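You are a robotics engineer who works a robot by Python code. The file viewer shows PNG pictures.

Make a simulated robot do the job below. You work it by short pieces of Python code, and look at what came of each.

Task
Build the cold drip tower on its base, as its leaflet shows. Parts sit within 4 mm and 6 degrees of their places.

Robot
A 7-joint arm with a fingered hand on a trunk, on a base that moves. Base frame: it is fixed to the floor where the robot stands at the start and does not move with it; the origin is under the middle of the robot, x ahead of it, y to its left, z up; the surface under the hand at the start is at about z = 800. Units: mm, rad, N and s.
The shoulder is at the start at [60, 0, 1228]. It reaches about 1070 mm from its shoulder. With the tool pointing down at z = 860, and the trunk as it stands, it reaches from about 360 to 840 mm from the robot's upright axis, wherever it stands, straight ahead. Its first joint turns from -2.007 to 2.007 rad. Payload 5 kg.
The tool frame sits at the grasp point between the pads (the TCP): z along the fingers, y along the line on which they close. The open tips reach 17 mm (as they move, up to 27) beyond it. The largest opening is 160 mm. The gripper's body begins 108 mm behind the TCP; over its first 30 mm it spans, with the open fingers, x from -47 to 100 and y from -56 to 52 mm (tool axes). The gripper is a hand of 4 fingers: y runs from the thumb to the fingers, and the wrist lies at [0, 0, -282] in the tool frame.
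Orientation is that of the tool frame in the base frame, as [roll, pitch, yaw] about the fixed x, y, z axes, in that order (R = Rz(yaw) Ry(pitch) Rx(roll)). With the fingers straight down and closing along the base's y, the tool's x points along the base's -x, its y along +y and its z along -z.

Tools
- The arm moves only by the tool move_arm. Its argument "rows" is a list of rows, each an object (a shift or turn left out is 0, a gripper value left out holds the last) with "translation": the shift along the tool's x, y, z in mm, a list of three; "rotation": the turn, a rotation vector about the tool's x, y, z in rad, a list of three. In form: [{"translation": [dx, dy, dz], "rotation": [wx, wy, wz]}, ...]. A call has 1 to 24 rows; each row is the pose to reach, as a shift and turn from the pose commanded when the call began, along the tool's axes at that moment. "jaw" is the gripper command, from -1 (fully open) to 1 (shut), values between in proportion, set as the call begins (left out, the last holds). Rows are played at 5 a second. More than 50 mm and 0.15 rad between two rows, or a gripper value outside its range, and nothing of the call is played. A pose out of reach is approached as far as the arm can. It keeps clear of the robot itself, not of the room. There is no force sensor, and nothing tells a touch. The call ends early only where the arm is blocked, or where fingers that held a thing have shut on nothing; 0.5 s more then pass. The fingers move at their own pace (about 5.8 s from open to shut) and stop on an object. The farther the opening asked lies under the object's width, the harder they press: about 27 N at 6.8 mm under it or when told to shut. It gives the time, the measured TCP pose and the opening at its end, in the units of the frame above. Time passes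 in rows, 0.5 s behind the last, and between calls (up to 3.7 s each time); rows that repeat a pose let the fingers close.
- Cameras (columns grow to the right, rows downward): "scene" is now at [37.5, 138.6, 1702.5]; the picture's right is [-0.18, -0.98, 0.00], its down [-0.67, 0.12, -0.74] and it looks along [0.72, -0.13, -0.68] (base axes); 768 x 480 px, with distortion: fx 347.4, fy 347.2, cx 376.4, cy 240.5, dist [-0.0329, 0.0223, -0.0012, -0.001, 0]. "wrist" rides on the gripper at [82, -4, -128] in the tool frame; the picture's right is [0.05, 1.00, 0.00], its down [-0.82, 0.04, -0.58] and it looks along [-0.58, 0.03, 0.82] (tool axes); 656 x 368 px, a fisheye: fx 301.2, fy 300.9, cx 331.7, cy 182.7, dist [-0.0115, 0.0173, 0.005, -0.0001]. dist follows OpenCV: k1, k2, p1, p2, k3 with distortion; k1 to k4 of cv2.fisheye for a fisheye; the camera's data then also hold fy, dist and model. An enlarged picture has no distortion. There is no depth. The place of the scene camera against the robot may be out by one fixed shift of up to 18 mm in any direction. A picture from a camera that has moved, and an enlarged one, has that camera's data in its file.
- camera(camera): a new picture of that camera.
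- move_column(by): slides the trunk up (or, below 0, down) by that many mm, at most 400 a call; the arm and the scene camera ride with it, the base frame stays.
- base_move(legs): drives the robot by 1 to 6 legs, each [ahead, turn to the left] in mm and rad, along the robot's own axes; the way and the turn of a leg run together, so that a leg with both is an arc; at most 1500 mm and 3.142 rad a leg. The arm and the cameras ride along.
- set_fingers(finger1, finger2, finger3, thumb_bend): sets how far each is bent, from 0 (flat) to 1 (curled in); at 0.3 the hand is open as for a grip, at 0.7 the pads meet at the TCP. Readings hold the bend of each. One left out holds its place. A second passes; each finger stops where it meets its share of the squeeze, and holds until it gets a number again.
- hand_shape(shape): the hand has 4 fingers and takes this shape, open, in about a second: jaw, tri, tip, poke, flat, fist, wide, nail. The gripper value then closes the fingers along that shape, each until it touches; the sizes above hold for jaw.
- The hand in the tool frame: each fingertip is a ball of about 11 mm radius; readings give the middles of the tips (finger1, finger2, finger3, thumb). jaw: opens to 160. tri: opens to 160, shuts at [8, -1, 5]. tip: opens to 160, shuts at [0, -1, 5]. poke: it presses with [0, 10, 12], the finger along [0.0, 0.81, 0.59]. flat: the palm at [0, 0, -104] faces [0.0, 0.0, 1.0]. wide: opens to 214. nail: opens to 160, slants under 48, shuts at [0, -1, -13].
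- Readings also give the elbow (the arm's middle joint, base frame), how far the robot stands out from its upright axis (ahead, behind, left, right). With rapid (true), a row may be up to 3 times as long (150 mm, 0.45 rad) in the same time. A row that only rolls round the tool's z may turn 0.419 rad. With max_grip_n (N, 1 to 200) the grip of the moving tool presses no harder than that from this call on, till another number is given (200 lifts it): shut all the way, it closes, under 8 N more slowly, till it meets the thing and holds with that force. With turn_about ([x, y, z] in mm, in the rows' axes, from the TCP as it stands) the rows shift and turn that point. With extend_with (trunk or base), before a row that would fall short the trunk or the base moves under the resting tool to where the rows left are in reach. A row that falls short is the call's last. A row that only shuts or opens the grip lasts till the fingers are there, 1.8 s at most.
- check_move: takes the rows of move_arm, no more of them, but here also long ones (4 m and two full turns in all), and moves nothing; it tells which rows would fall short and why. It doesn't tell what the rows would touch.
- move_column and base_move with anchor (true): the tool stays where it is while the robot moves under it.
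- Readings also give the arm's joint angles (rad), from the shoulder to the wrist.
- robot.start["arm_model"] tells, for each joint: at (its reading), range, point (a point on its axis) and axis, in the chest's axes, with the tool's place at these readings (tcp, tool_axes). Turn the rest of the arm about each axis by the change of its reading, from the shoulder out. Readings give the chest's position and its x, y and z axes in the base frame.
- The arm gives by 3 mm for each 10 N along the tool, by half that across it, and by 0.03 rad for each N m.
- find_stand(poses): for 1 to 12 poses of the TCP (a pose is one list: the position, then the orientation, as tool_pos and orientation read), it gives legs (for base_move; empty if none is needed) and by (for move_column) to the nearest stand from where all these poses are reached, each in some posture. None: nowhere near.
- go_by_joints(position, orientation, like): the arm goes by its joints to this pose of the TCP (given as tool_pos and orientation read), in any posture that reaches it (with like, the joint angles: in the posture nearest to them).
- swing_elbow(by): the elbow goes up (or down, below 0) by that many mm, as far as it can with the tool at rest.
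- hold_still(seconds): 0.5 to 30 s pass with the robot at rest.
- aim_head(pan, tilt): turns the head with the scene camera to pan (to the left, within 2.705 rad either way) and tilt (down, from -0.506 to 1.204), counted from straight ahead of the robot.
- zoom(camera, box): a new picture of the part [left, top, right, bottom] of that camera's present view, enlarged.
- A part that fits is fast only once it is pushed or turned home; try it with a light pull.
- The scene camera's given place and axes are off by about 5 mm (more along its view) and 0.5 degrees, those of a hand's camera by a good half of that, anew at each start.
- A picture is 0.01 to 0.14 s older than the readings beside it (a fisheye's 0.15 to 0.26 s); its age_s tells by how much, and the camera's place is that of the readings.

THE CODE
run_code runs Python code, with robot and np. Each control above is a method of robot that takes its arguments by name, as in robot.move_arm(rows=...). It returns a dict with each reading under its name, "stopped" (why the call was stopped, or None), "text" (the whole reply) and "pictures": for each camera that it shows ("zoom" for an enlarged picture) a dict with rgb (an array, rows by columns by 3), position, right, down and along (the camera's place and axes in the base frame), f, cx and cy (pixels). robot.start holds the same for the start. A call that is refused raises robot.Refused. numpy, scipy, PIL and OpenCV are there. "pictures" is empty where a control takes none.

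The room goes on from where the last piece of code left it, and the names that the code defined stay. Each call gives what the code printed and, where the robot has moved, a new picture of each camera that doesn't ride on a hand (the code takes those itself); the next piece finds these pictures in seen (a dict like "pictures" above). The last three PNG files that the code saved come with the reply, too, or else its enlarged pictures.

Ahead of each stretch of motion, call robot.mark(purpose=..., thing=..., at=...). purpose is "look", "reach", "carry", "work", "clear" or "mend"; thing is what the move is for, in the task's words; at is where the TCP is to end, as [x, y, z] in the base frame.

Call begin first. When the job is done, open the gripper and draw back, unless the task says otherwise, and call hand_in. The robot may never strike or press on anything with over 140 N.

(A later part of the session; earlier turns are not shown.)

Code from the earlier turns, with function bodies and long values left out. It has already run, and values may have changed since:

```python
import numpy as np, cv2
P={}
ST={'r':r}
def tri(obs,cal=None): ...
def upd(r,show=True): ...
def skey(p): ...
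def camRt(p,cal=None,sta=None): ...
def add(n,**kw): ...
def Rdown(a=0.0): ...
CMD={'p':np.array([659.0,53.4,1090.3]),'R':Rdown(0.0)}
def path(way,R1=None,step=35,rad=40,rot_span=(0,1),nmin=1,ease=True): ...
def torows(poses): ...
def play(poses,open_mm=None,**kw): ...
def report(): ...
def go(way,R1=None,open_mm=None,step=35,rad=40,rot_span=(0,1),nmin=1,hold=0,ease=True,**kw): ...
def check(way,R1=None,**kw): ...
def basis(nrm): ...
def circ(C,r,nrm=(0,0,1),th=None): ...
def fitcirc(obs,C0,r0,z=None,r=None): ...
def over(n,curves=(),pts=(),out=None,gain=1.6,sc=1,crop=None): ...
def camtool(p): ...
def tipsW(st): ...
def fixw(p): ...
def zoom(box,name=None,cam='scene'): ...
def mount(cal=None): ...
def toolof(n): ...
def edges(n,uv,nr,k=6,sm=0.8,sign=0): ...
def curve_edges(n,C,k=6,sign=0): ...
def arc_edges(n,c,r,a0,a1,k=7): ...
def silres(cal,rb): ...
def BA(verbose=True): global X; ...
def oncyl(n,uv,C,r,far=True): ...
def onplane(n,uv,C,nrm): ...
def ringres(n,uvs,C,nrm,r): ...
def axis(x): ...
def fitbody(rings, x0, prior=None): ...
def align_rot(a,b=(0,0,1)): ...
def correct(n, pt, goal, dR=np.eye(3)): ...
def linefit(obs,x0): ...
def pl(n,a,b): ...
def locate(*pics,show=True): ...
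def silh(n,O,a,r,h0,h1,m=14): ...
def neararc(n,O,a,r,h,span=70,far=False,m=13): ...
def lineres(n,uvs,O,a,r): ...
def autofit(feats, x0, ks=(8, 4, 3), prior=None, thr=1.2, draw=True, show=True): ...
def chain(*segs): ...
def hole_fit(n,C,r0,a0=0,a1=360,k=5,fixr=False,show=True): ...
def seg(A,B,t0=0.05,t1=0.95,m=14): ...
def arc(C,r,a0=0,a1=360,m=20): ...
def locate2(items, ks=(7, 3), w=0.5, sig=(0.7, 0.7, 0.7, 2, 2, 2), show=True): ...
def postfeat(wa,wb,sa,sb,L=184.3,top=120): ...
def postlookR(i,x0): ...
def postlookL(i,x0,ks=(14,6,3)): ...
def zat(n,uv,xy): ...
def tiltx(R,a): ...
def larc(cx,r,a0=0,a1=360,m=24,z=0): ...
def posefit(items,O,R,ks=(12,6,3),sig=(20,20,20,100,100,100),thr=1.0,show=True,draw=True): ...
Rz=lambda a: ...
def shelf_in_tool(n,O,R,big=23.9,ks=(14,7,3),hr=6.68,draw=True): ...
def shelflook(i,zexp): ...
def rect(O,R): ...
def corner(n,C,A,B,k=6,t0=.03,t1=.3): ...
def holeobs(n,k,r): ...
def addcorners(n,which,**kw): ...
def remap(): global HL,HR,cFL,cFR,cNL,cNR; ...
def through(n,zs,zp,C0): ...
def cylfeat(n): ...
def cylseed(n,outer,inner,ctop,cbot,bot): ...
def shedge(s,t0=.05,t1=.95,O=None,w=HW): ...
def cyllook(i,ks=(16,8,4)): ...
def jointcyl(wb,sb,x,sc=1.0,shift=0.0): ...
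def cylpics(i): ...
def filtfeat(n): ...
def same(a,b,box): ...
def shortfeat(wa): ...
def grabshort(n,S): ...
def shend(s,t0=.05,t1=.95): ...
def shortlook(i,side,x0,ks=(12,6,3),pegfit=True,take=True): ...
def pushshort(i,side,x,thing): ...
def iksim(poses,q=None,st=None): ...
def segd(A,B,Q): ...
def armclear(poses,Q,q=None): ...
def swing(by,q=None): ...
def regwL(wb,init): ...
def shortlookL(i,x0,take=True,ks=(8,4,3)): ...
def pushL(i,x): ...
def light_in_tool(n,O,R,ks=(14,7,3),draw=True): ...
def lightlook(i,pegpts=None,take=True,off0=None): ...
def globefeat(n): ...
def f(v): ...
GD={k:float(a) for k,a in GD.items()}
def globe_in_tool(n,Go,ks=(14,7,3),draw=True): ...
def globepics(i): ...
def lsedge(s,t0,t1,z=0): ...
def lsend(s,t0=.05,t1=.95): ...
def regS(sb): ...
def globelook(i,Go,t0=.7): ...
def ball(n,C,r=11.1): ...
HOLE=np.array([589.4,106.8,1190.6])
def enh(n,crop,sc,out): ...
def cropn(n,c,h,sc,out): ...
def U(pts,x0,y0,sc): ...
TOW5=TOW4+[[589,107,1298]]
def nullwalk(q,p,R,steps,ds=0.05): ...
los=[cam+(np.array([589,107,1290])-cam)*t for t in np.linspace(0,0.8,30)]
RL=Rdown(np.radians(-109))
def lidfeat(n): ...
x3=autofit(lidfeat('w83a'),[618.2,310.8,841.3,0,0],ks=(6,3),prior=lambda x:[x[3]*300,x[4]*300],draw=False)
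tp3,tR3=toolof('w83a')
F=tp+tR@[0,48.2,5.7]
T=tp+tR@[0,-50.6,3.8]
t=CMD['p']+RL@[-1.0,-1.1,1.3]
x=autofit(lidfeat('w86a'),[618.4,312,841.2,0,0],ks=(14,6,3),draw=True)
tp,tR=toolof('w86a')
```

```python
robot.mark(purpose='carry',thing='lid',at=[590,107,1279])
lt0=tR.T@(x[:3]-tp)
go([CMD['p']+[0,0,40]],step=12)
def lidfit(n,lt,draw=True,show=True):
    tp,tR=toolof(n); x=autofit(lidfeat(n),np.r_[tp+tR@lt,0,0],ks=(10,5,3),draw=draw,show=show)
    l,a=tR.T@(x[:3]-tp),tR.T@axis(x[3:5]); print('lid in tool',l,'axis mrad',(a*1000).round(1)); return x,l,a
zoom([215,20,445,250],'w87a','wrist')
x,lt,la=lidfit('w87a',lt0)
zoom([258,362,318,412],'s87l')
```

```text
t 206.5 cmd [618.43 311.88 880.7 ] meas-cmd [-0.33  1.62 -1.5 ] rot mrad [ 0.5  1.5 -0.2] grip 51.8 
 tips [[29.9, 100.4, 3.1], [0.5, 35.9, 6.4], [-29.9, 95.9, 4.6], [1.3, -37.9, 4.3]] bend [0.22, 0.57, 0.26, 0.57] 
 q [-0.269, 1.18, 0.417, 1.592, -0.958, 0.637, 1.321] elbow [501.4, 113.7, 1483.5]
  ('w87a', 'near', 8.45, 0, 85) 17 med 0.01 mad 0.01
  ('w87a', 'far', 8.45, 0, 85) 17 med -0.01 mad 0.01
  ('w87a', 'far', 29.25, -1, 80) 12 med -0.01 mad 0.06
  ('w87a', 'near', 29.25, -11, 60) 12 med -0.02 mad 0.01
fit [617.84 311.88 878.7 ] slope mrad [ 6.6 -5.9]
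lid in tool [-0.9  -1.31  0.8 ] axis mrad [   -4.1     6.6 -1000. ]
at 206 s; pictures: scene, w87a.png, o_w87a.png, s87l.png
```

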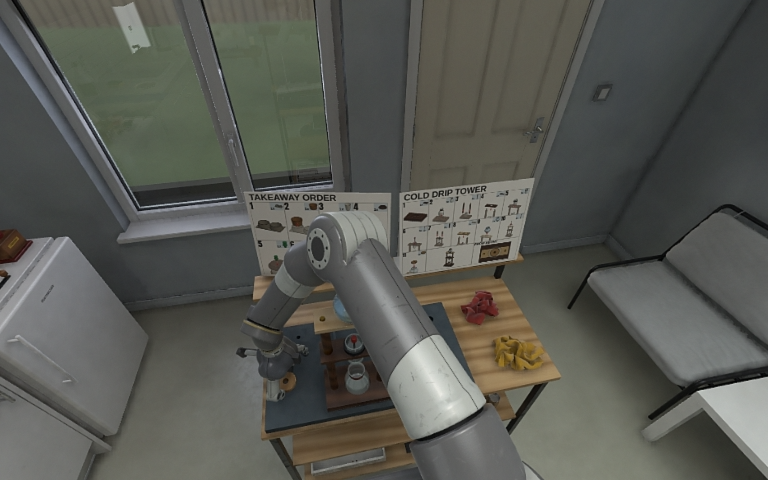

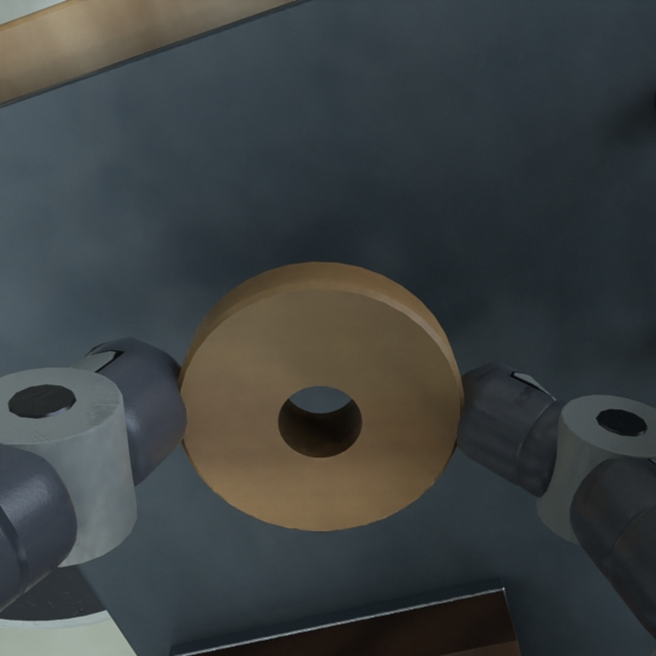

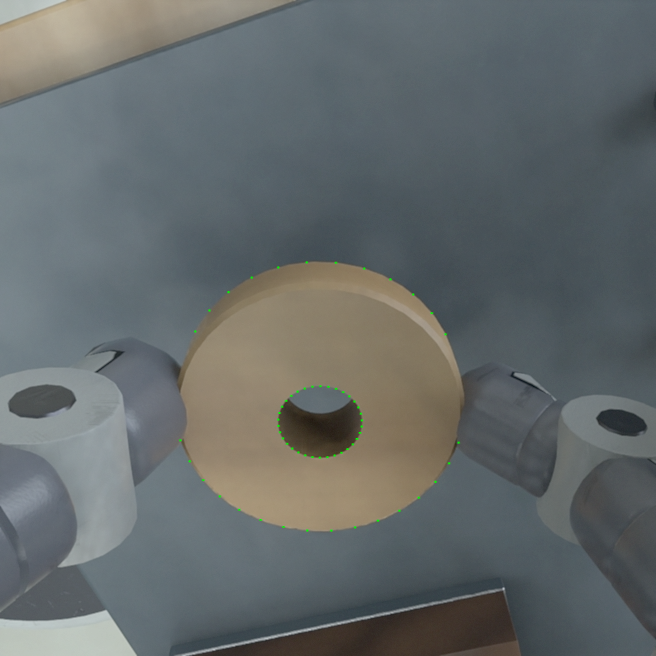

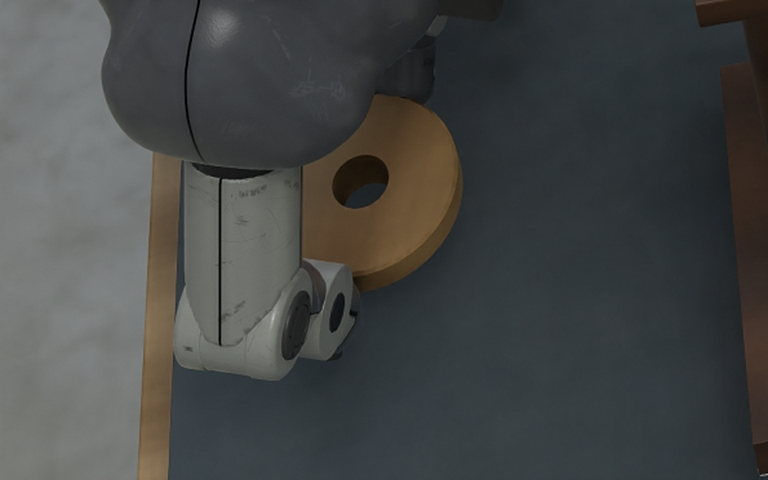

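```python
KN,e=tri([('w81b',(312,426)),('s82b',(360,68))]); print('knob',KN,e)
RD=align_rot(RL@(la*[.7,.7,1]))@RL
c=np.array([KN[0],KN[1],KN[2]+10+18])-RD@lt-[0.8,0,0]; print(c)
ps=chain(dict(way=[[612,305,1348],[c[0],c[1],1348],c],R1=RD,step=45,rad=70))
print(len(ps)); o=armclear(ps,TOW5); p=o[-1][1]; print('LOS',segd(p[1],p[3],np.array(los)),segd(p[3],p[5],np.array(los)))
print(np.array([p for p,_ in ps]).round(0)[-9:])
txt=robot.check_move(rows=torows(ps))['text']; print(txt)
if txt.startswith('every row') and 1292<KN[2]<1300 and len(ps)<=21:
    play(ps+[ps[-1]]*3)
    zoom([215,20,445,250],'w88a','wrist')
    zoom([321,270,385,326],'s88b')
```

```text
knob [ 589.98  106.67 1294.17] [0.61 0.61]
[ 590.72  107.1  1322.97]
20
clearance upper, elbow, forearm, hand [144.  64.  43.  48.] end q [ 0.42  0.16  0.72  1.92 -0.49  1.3   0.32] elbow [ 241.  -13. 1746.]
LOS 143.03227363763529 134.36398712910676
[[ 613.  305. 1294.]
 [ 610.  288. 1331.]
 [ 606.  253. 1347.]
 [ 603.  217. 1348.]
 [ 599.  184. 1348.]
 [ 596.  155. 1348.]
 [ 593.  129. 1346.]
 [ 591.  109. 1339.]
 [ 591.  107. 1323.]]
every row is in reach
fingertips at the last pose, as now bent (base frame): [[696.0, 103.0, 1320.0], [625.0, 95.0, 1317.0], [672.0, 47.0, 1319.0], [556.0, 119.0, 1319.0]]
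t 211.2 cmd [ 590.72  107.1  1322.97] meas-cmd [2.08 0.3  1.03] rot mrad [-2.3  2.9 -1.2] grip 51.8 
 tips [[29.9, 100.4, 3.1], [0.5, 35.9, 6.4], [-29.9, 95.9, 4.6], [1.3, -37.9, 4.3]] bend [0.22, 0.57, 0.26, 0.57] 
 q [0.382, 0.159, 0.681, 1.908, -0.483, 1.312, 0.307] elbow [244.2, -13.0, 1745.3]
at 211 s; pictures: scene, w88a.png, s88b.png
```

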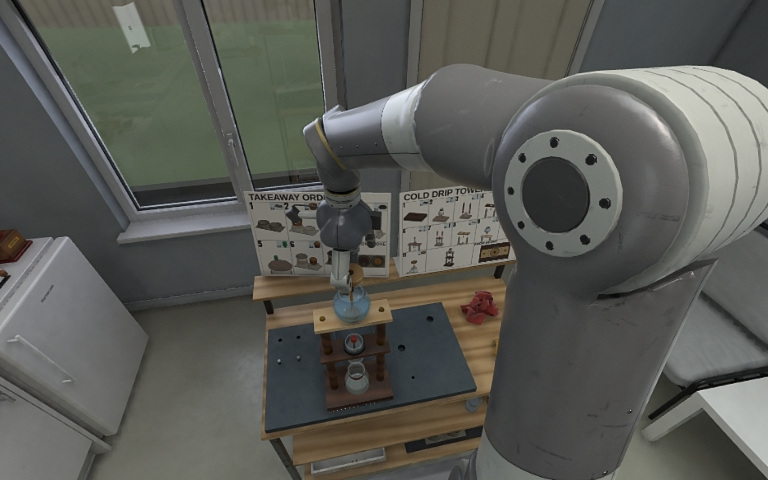

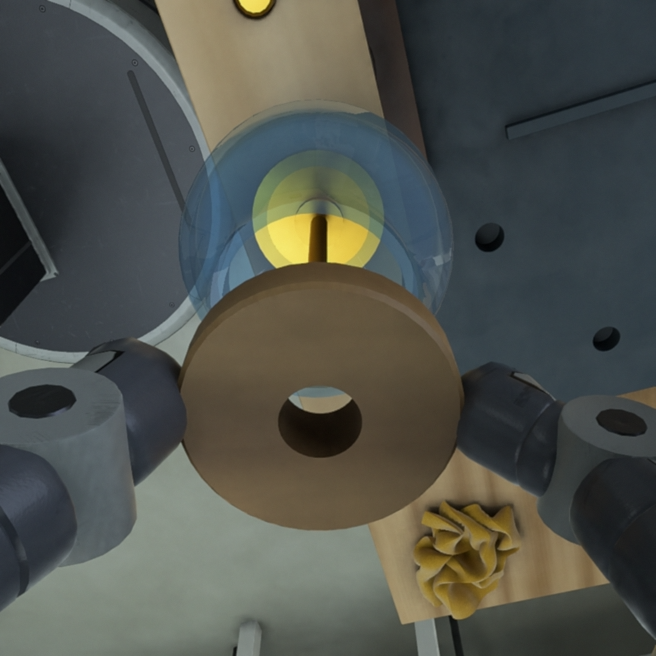

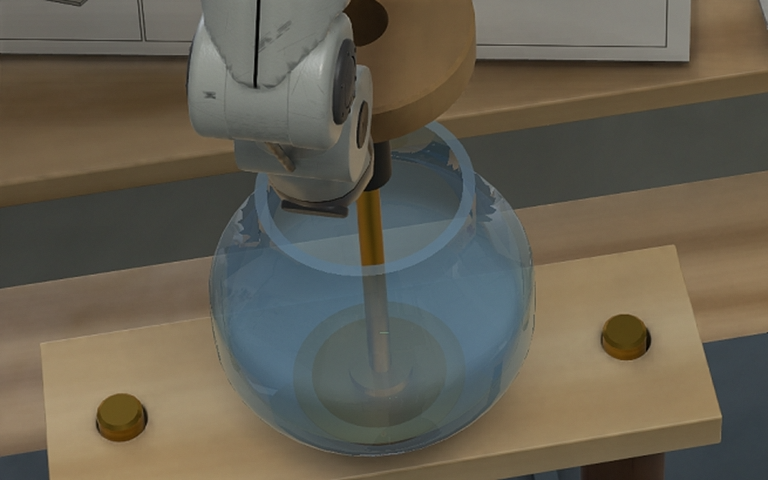

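```python
def lidlook(i,new=True,draw=True):
    global lt,la
    w,s='w%da'%i,'s%dc'%i
    if new: zoom([215,20,445,250],w,'wrist')
    zoom([315,262,387,326],s)
    x,lt,la=lidfit(w,lt,draw=False,show=False)
    g=autofit([(w,'near',GD['rf'],0,140),(s,'near',GD['ro'],GD['h'],100),(s,'near',GD['ri'],GD['h'],100),(s,'near',GD['rf'],0,150)],np.r_[HOLE,0,0],ks=(8,4,3),prior=lambda x:[x[3]*500,x[4]*500],thr=.5,draw=False)
    G=g[:3]
    n=autofit([(w,'side',3,12,30),(s,'side',3,12,60)],np.r_[G,0,0],ks=(5,3),prior=lambda x:[x[3]*500,x[4]*500,(x[2]-G[2])*10],draw=False)
    L=x[:3];a=axis(x[3:5])
    print('lid top - globe rim',L-G-[0,0,GD['h']],'needle - globe',(n[:3]-G)[:2],'lid slope',x[3:]*1000)
    K=n[:3]+[0,0,105.5]
    cs=[np.r_[circ(L,8.45,a),circ(L-a,29.25,a),circ(L-11*a,29.25,a)],np.r_[circ(G,GD['rf']),circ(G+[0,0,GD['h']],GD['ro'])],np.r_[circ(K-[0,0,2],6.4),circ(K-[0,0,22],6.4)]]
    over(s,cs,crop=(220,0,540,400),sc=2); over(w,cs,crop=(160,130,480,550),sc=2)
    return L,G,K
L,G,K=lidlook(88,new=False)
```

```text
lid in tool [-1.08 -1.31  1.08] axis mrad [  -6.2    7.9 -999.9]
  ('w88a', 'near', 17.982745366692015, 0, 140) 28 med 0.08 mad 0.07
  ('s88c', 'near', 27.429974280912543, 76.15852691253599, 100) 19 med 0.06 mad 0.07
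  ('s88c', 'near', 24.377653104655934, 76.15852691253599, 100) 19 med -0.00 mad 0.08
  ('s88c', 'near', 17.982745366692015, 0, 150) 30 med 0.00 mad 0.01
fit [ 590.41  107.02 1188.83] slope mrad [ 2.8 -0.2]
  ('w88a', 'side', 3, 12, 30) 28 med -0.19 mad 0.02
  ('s88c', 'side', 3, 12, 60) 26 med -0.05 mad 0.06
fit [ 590.47  106.49 1188.83] slope mrad [-0. -0.]
lid top - globe rim [ 1.47 -0.9  58.08] needle - globe [ 0.06 -0.53] lid slope [ 4.6  -2.59]
at 211 s; pictures: s88c.png, o_s88c.png, o_w88a.png
```

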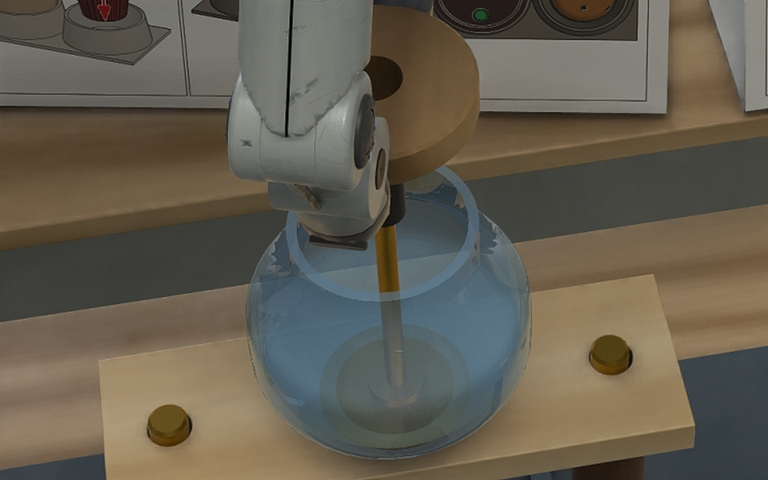

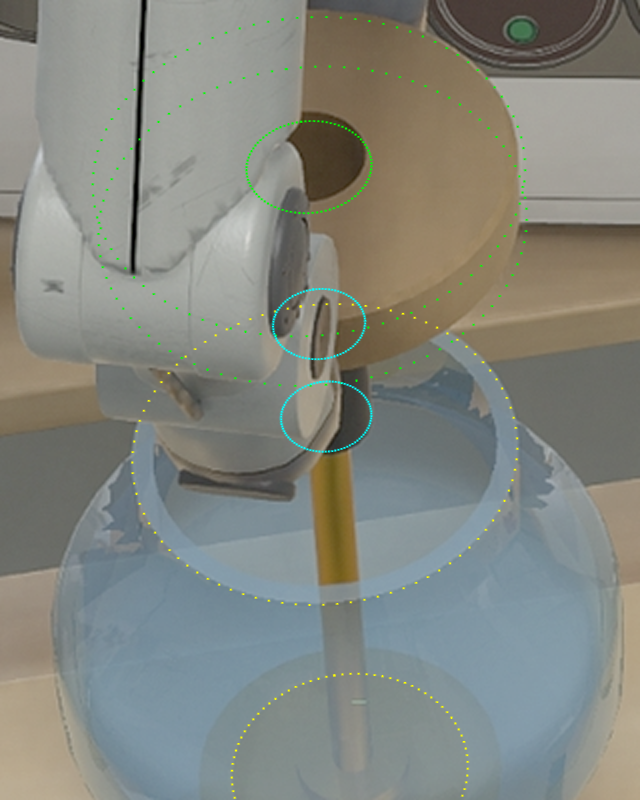

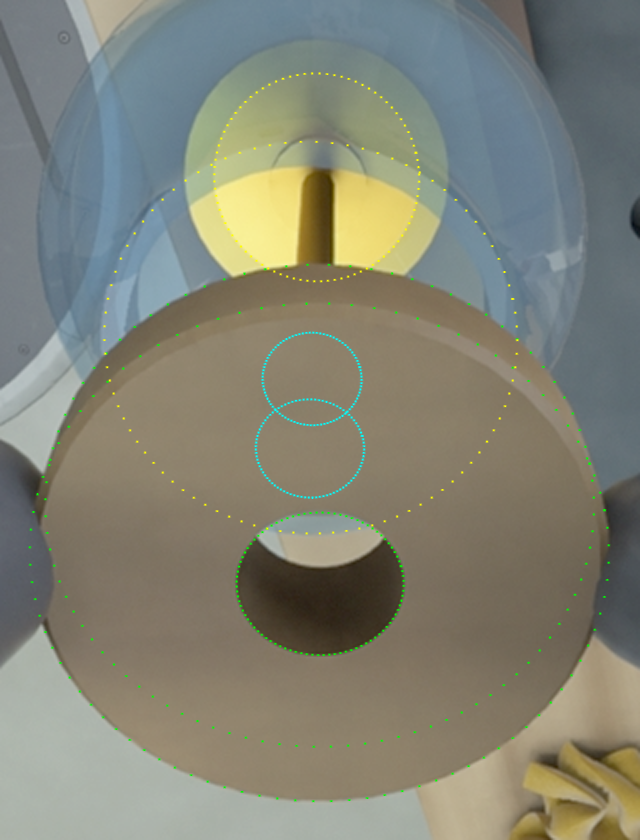

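```python
go([CMD['p']+[-1.6,-0.1,-9]],step=5,hold=2)
L,G,K=lidlook(89)
def lid2(i,L):
    w,s='w%da'%i,'s%dc'%i
    return autofit(lidfeat(w)[:3],np.r_[L,0,0],draw=False,show=False)
```

```text
t 212.0 cmd [ 589.12  107.   1313.97] meas-cmd [ 3.18 -0.4  -0.67] rot mrad [-2.3  2.9 -1.2] grip 51.8 
 tips [[29.9, 100.4, 3.1], [0.5, 35.9, 6.4], [-29.9, 95.9, 4.6], [1.3, -37.9, 4.3]] bend [0.22, 0.57, 0.26, 0.57] 
 q [0.379, 0.168, 0.679, 1.929, -0.48, 1.279, 0.326] elbow [244.3, -10.6, 1745.1]
lid in tool [-1.08 -1.31  1.07] axis mrad [  -6.5    8.  -999.9]
  ('w89a', 'near', 17.982745366692015, 0, 140) 27 med 0.07 mad 0.08
  ('s89c', 'near', 27.429974280912543, 76.15852691253599, 100) 17 med 0.01 mad 0.08
  ('s89c', 'near', 24.377653104655934, 76.15852691253599, 100) 18 med 0.01 mad 0.08
  ('s89c', 'near', 17.982745366692015, 0, 150) 30 med 0.08 mad 0.04
fit [ 590.99  106.87 1188.01] slope mrad [ 3.  -0.1]
  ('w89a', 'side', 3, 12, 30) 28 med -0.22 mad 0.03
  ('s89c', 'side', 3, 12, 60) 26 med -0.07 mad 0.07
fit [ 591.18  106.44 1188.01] slope mrad [-0. -0.]
lid top - globe rim [-0.11 -1.36 48.32] needle - globe [ 0.2  -0.44] lid slope [ 4.66 -2.69]
at 212 s; pictures: scene, s89c.png, o_s89c.png, o_w89a.png
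```

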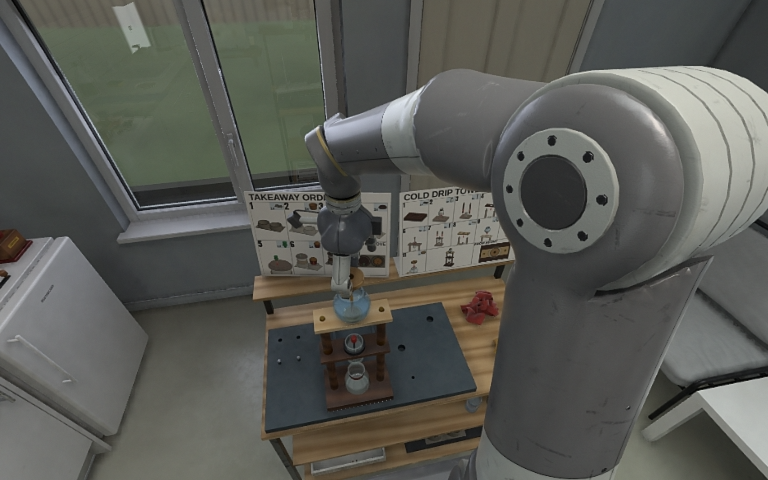

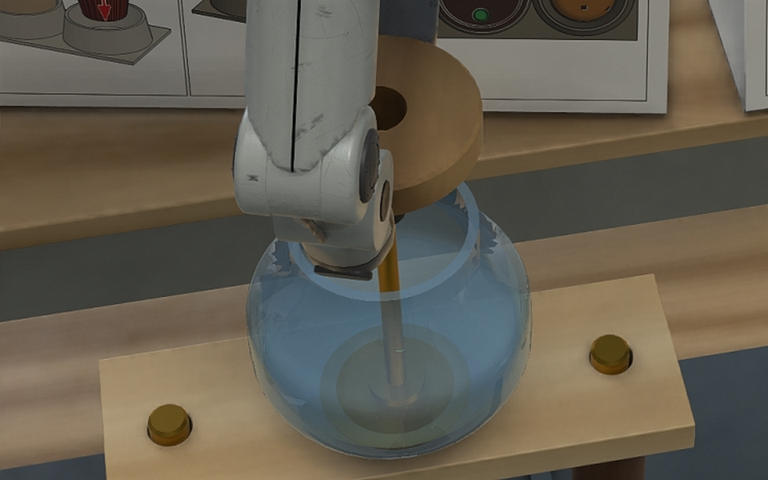

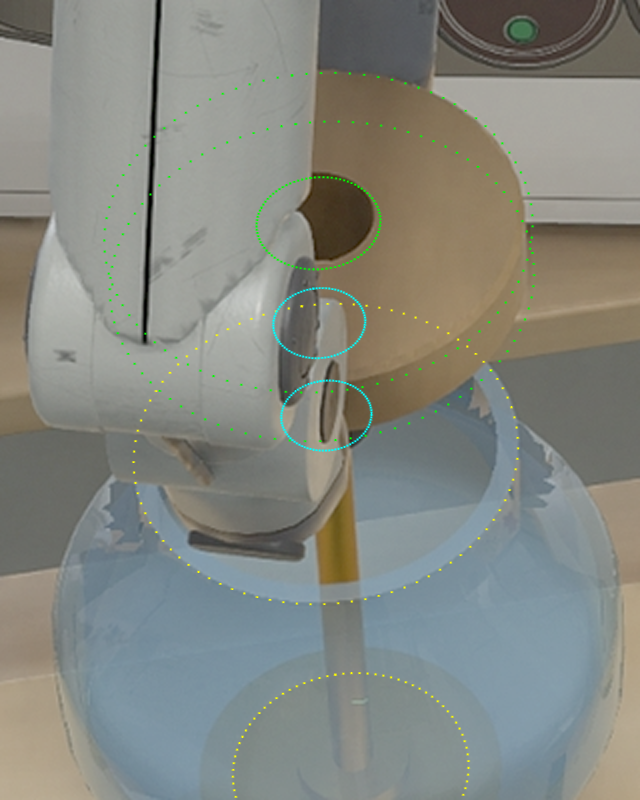

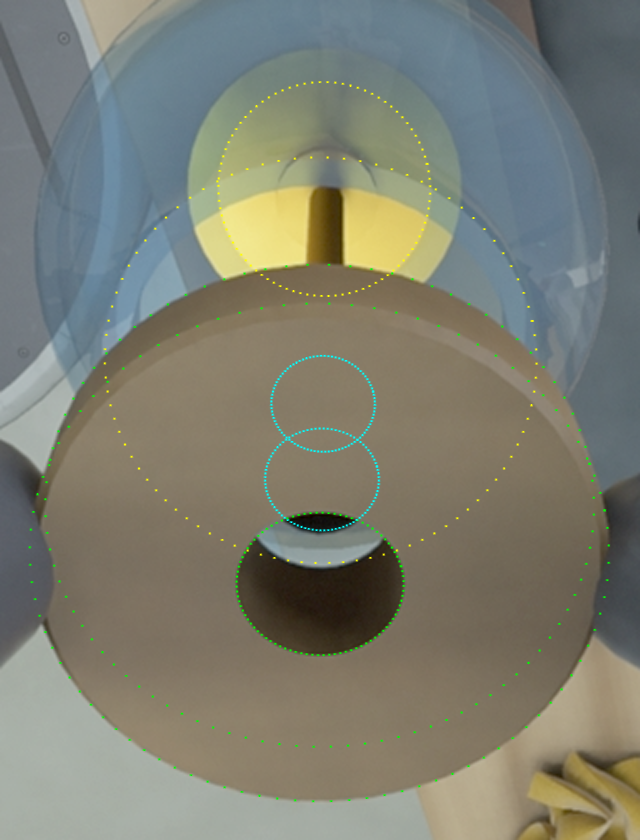

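```python
go([CMD['p']+[0,0.3,-27]],step=6,hold=2)
L,G,K=lidlook(90)
```

```text
t 213.7 cmd [ 589.12  107.3  1286.97] meas-cmd [ 0.48  1.   -0.87] rot mrad [-2.3  2.9 -1.2] grip 51.8 
 tips [[29.9, 100.4, 3.1], [0.5, 35.9, 6.4], [-29.9, 95.9, 4.6], [1.3, -37.9, 4.3]] bend [0.22, 0.57, 0.26, 0.57] 
 q [0.363, 0.201, 0.67, 1.97, -0.48, 1.199, 0.379] elbow [259.4, -13.2, 1739.9]
lid in tool [-1.08 -1.29  0.99] axis mrad [  -8.8    8.2 -999.9]
  ('w90a', 'near', 17.982745366692015, 0, 140) 25 med 0.16 mad 0.20
  ('s90c', 'near', 27.429974280912543, 76.15852691253599, 100) 16 med 0.03 mad 0.21
  ('s90c', 'near', 24.377653104655934, 76.15852691253599, 100) 11 med -0.02 mad 0.09
  ('s90c', 'near', 17.982745366692015, 0, 150) 30 med -0.02 mad 0.09
fit [ 589.34  107.16 1190.17] slope mrad [0.1 0.3]
  ('w90a', 'side', 3, 12, 30) 2 med 0.00 mad 0.00
  ('s90c', 'side', 3, 12, 60) 18 med -0.01 mad 0.10
fit [ 589.79  106.6  1190.17] slope mrad [-0. -0.]
lid top - globe rim [-0.7  -0.89 18.43] needle - globe [ 0.45 -0.55] lid slope [ 4.77 -4.81]
at 214 s; pictures: scene, s90c.png, o_s90c.png, o_w90a.png
```

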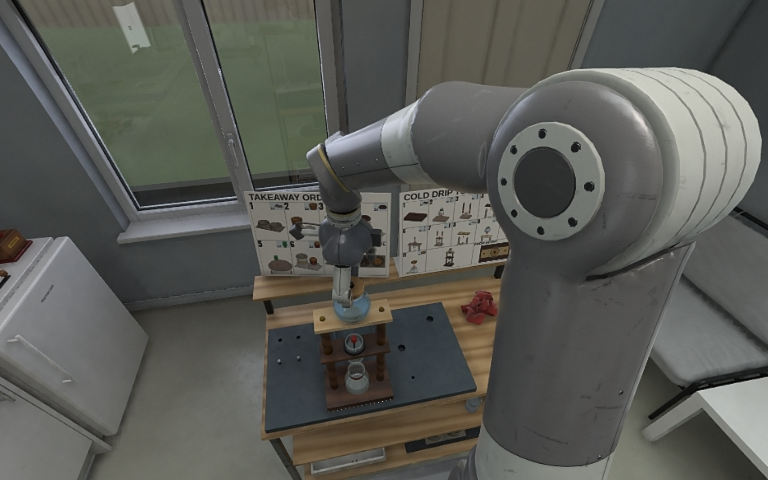

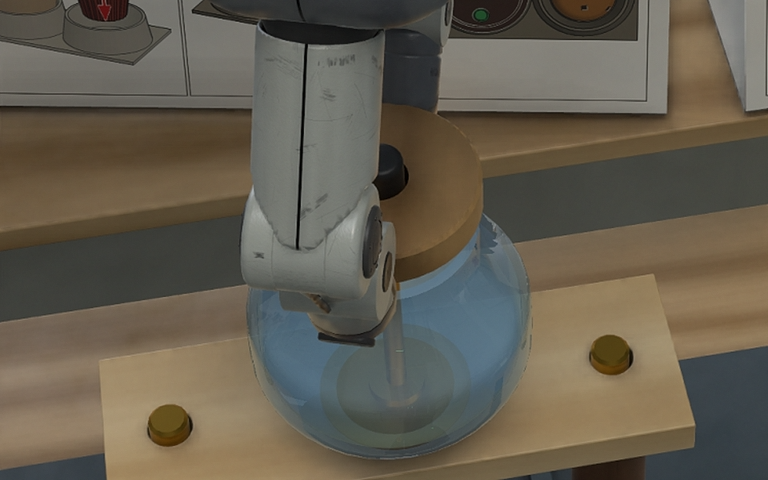

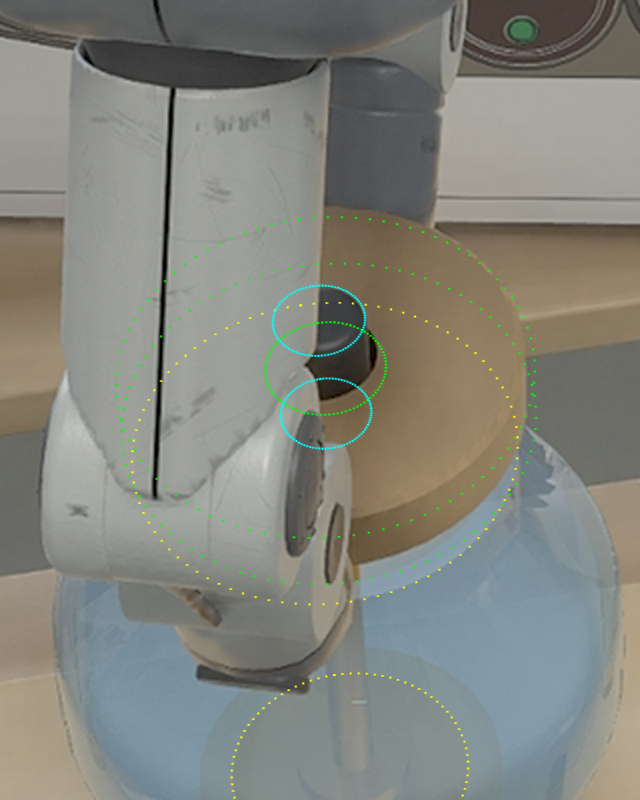

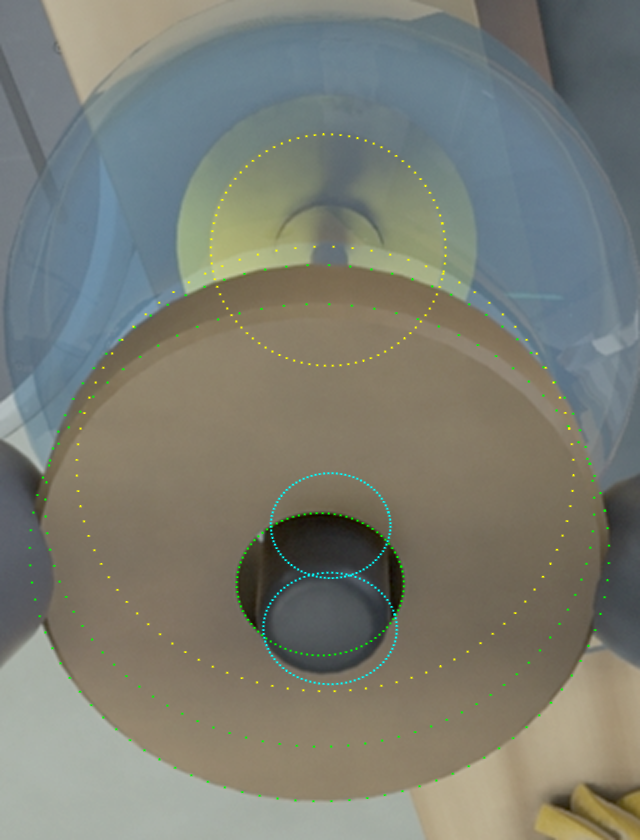

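```python
go([CMD['p']+[0.4,-0.1,-8.8]],step=3.5,hold=2)
zoom([215,20,445,250],'w91a','wrist'); x,lt,la=lidfit('w91a',lt,draw=False,show=False)
zoom([315,262,387,326],'s91c')
over('s91c',[circ(G+[0,0,GD['h']],GD['ro']),circ(G+[0,0,GD['h']],29.25),circ(G+[0,0,GD['h']+11],29.25),circ(G,GD['rf'])],crop=(230,90,550,470),sc=2)
```

```text
t 215.0 cmd [ 589.52  107.2  1278.17] meas-cmd [-0.62  1.8  -0.97] rot mrad [-2.3  2.9 -1.2] grip 51.8 
 tips [[29.9, 100.4, 3.1], [0.5, 35.9, 6.4], [-29.9, 95.9, 4.6], [1.3, -37.9, 4.3]] bend [0.22, 0.57, 0.26, 0.57] 
 q [0.36, 0.209, 0.667, 1.983, -0.48, 1.175, 0.393] elbow [260.6, -14.8, 1739.0]
lid in tool [-1.05 -1.29  0.99] axis mrad [  -8.2    8.7 -999.9]
at 215 s; pictures: scene, w91a.png, s91c.png, o_s91c.png
```

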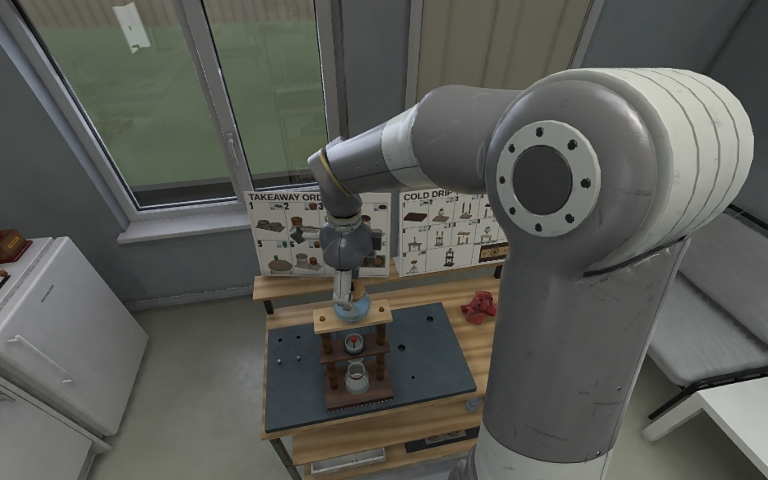

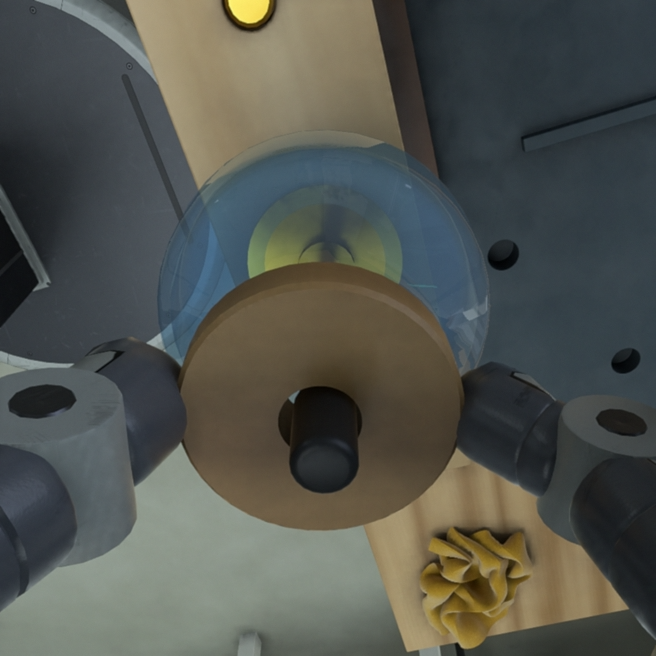

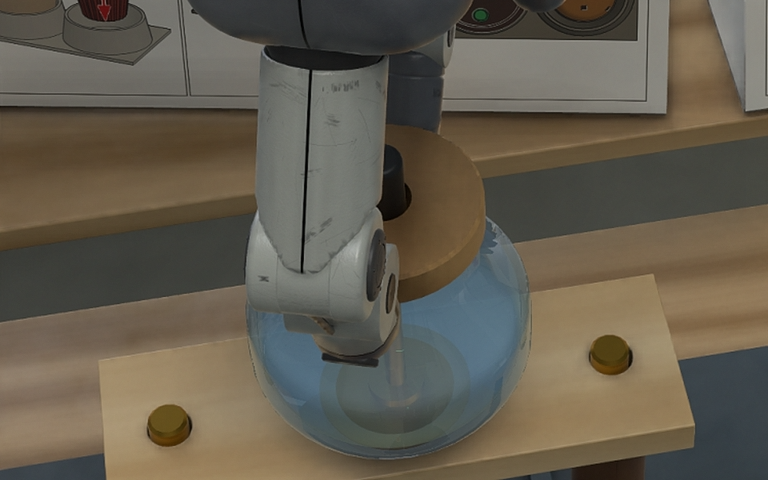

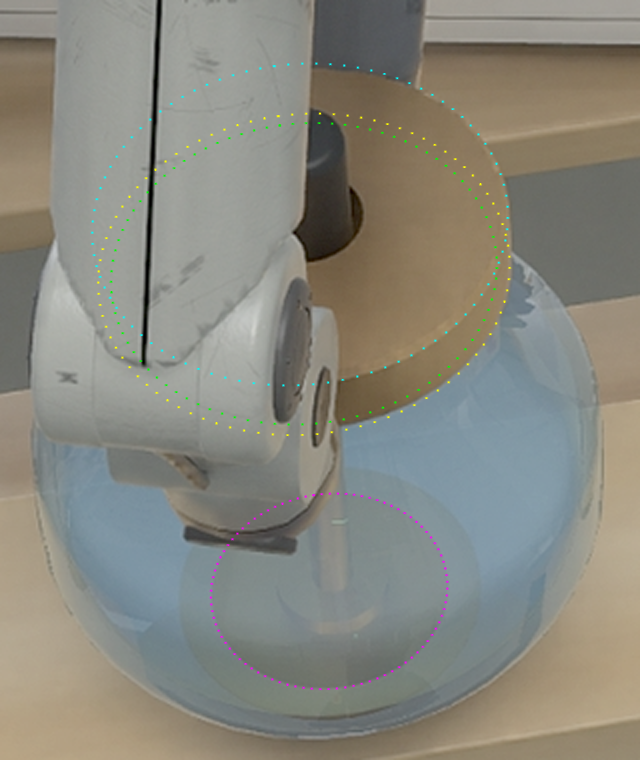

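```python
play([(CMD['p']+[0.6,-0.2,-1.1],CMD['R'])])
robot.mark(purpose='clear',thing='lid',at=[560,107,1420])
play([(CMD['p'],CMD['R'])]*3,open_mm=76)
zoom([215,20,445,250],'w92a','wrist'); x,lt2,la2=lidfit('w92a',lt,draw=False,show=False)
ps=path([[590,107,1345],[560,107,1420]],RL,step=30,rad=25)
txt=robot.check_move(rows=torows(ps))['text']; print(txt)
if txt.startswith('every row') and ST['r']['grip_width']>70:
    play(ps+[ps[-1]],open_mm=110)
    zoom([240,20,420,200],'w93a','wrist')
    zoom([321,276,385,326],'s93b')
    zoom([290,275,420,420],'s93t')
```

```text
t 215.4 cmd [ 590.12  107.   1277.07] meas-cmd [-1.52  0.7   0.93] rot mrad [-0.4  2.3 -1.2] grip 51.8 
 tips [[29.9, 100.4, 3.1], [0.5, 35.9, 6.4], [-29.9, 95.9, 4.6], [1.3, -37.9, 4.3]] bend [0.22, 0.57, 0.26, 0.57] 
 q [0.358, 0.211, 0.665, 1.984, -0.48, 1.171, 0.396] elbow [261.8, -17.0, 1739.8]
t 217.0 cmd [ 590.12  107.   1277.07] meas-cmd [-2.02  0.3  -0.37] rot mrad [-2.3  2.9 -1.2] grip 74.7 
 tips [[30.3, 124.7, -15.2], [-0.1, 48.3, 5.8], [-29.9, 121.7, -11.6], [0.2, -50.0, 4.3]] bend [0.01, 0.51, 0.03, 0.51] 
 q [0.36, 0.211, 0.665, 1.986, -0.48, 1.168, 0.396] elbow [261.8, -17.0, 1739.8]
lid in tool [-0.45 -1.63 -0.09] axis mrad [ -10.6    1.8 -999.9]
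every row is in reach
fingertips at the last pose, as now bent (base frame): [[689.0, 95.0, 1435.0], [606.0, 91.0, 1414.0], [666.0, 39.0, 1432.0], [514.0, 123.0, 1416.0]]
t 219.0 cmd [ 560.  107. 1420.] meas-cmd [ 0.7  0.9 -0.6] rot mrad [-0.1  2.8 -0.2] grip 108.1 
 tips [[30.3, 124.7, -15.2], [-0.4, 65.7, 6.1], [-29.7, 125.2, -15.1], [0.8, -68.4, 3.7]] bend [0.01, 0.43, 0.01, 0.43] 
 q [0.391, -0.012, 0.641, 1.815, -0.468, 1.595, 0.106] elbow [184.1, 12.5, 1754.8]
at 219 s; pictures: scene, w93a.png, s93b.png, s93t.png
```

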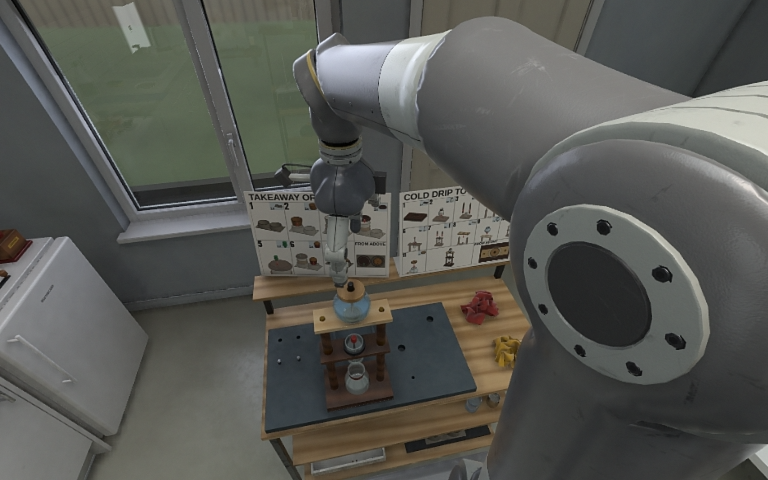

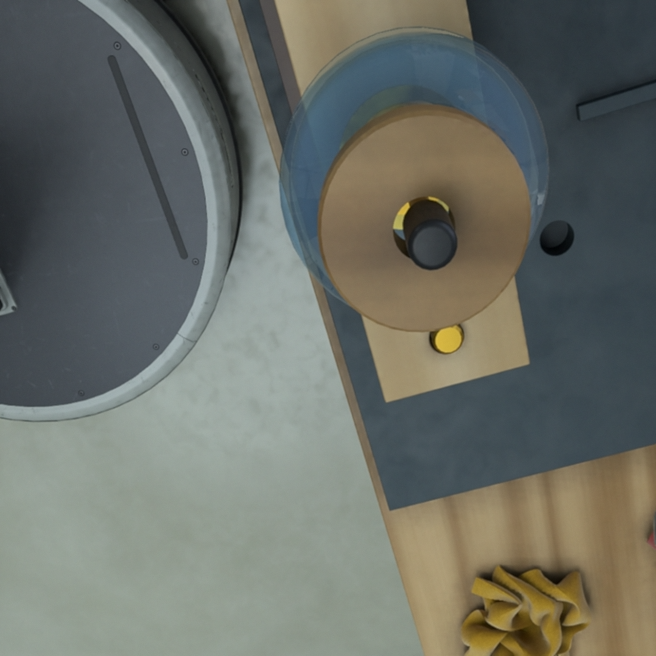

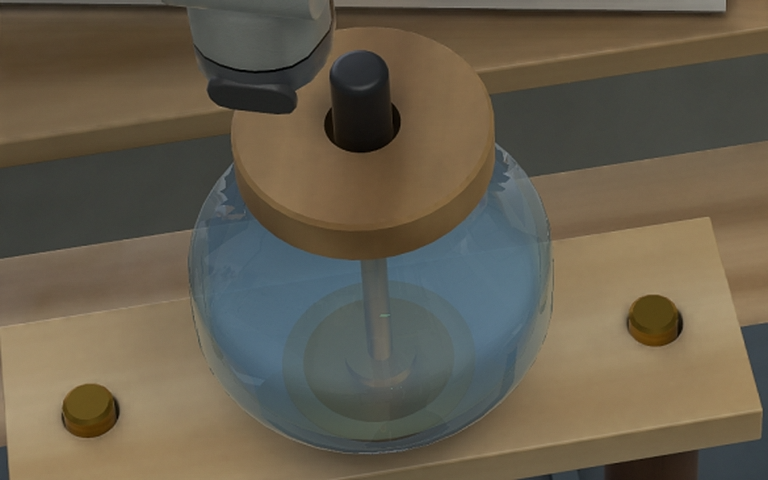

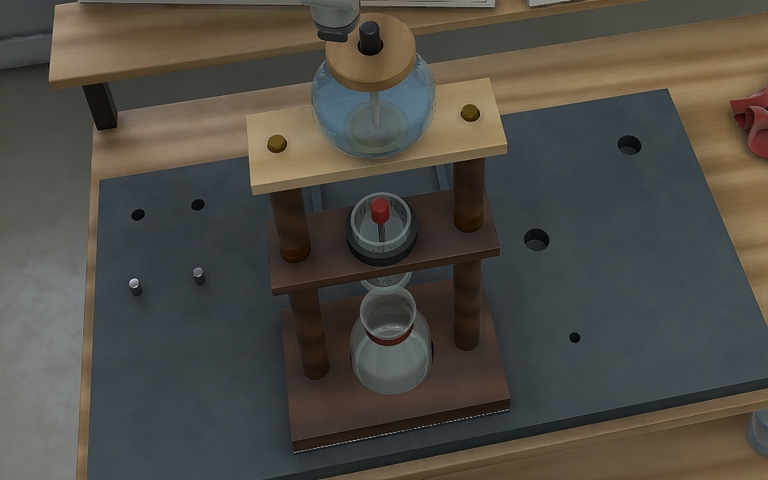

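```python
g=autofit([('s82b','near',GD['ro'],GD['h'],120),('s82b','near',GD['ri'],GD['h'],120),('s82b','near',GD['rf'],0,150)],np.r_[HOLE,0,0],prior=lambda x:[x[3]*500,x[4]*500,(x[2]-1190.6)*10],thr=.5,draw=False)
l=autofit([('s93b','near',29.0,-11,60),('s93b','near',8.4,0,110),('s93b','far',29.0,-1,80),('w93a','far',29.1,-1,80),('w93a','near',29.1,-11,60),('w93a','near',8.4,0,70)],[589.4,107,1278,0,0],ks=(10,5,3),draw=False)
print('lid - rim',l[:3]-g[:3]-[0,0,GD['h']])
zoom([315,325,400,412],'s93d')
ax=np.array([590.5,108.2,0])
over('s93t',[seg(ax+[0,0,850],ax+[0,0,1296],0,1,60)],crop=(230,0,530,480),sc=2)
zoom([470,235,520,270],'l16')
```

```text
('s82b', 'near', 27.429974280912543, 76.15852691253599, 120) 24 med 0.00 mad 0.05
  ('s82b', 'near', 24.377653104655934, 76.15852691253599, 120) 24 med 0.00 mad 0.05
  ('s82b', 'near', 17.982745366692015, 0, 150) 30 med -0.00 mad 0.06
fit [ 589.01  106.99 1190.6 ] slope mrad [ 1.6 -0.1]
  ('s93b', 'near', 29.0, -11, 60) 12 med 0.04 mad 0.02
  ('s93b', 'near', 8.4, 0, 110) 22 med -0.01 mad 0.03
  ('s93b', 'far', 29.0, -1, 80) 11 med -0.00 mad 0.04
  ('w93a', 'far', 29.1, -1, 80) 5 med -0.29 mad 0.19
  ('w93a', 'near', 29.1, -11, 60) 7 med -0.20 mad 0.23
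  ('w93a', 'near', 8.4, 0, 70) 9 med -0.01 mad 0.20
fit [ 589.85  106.42 1276.21] slope mrad [-3.7  1.4]
lid - rim [ 0.85 -0.57  9.45]
at 219 s; pictures: s93d.png, o_s93t.png, l16.png
```

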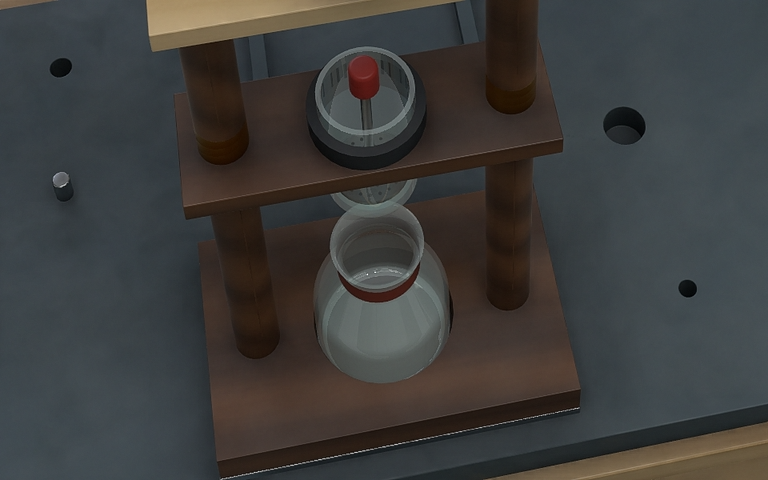

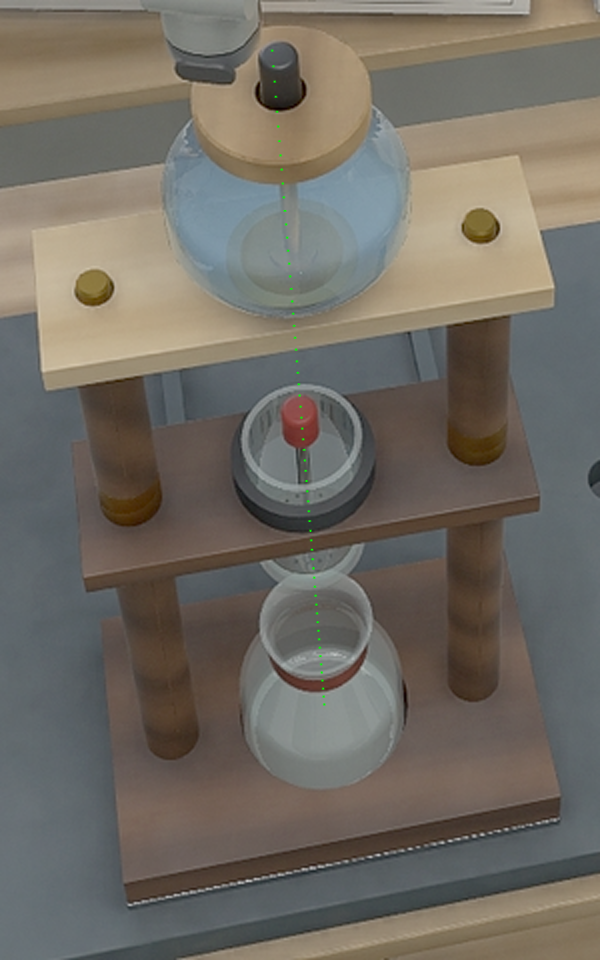

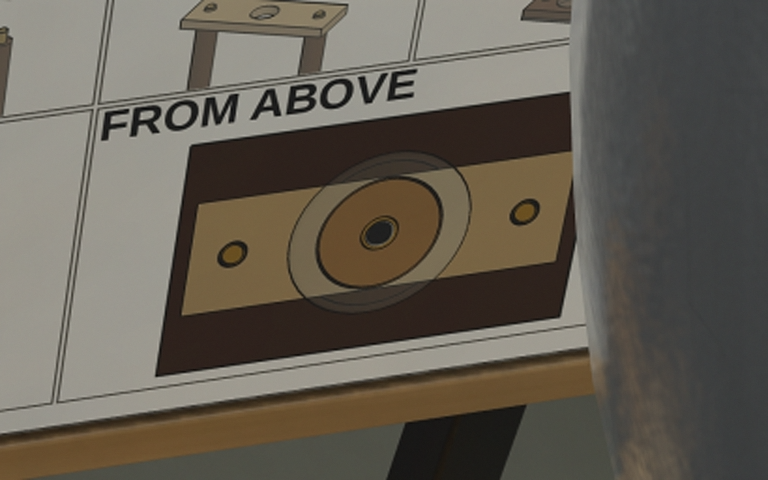

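Request:
hand_in()

```text
Handed in.
```

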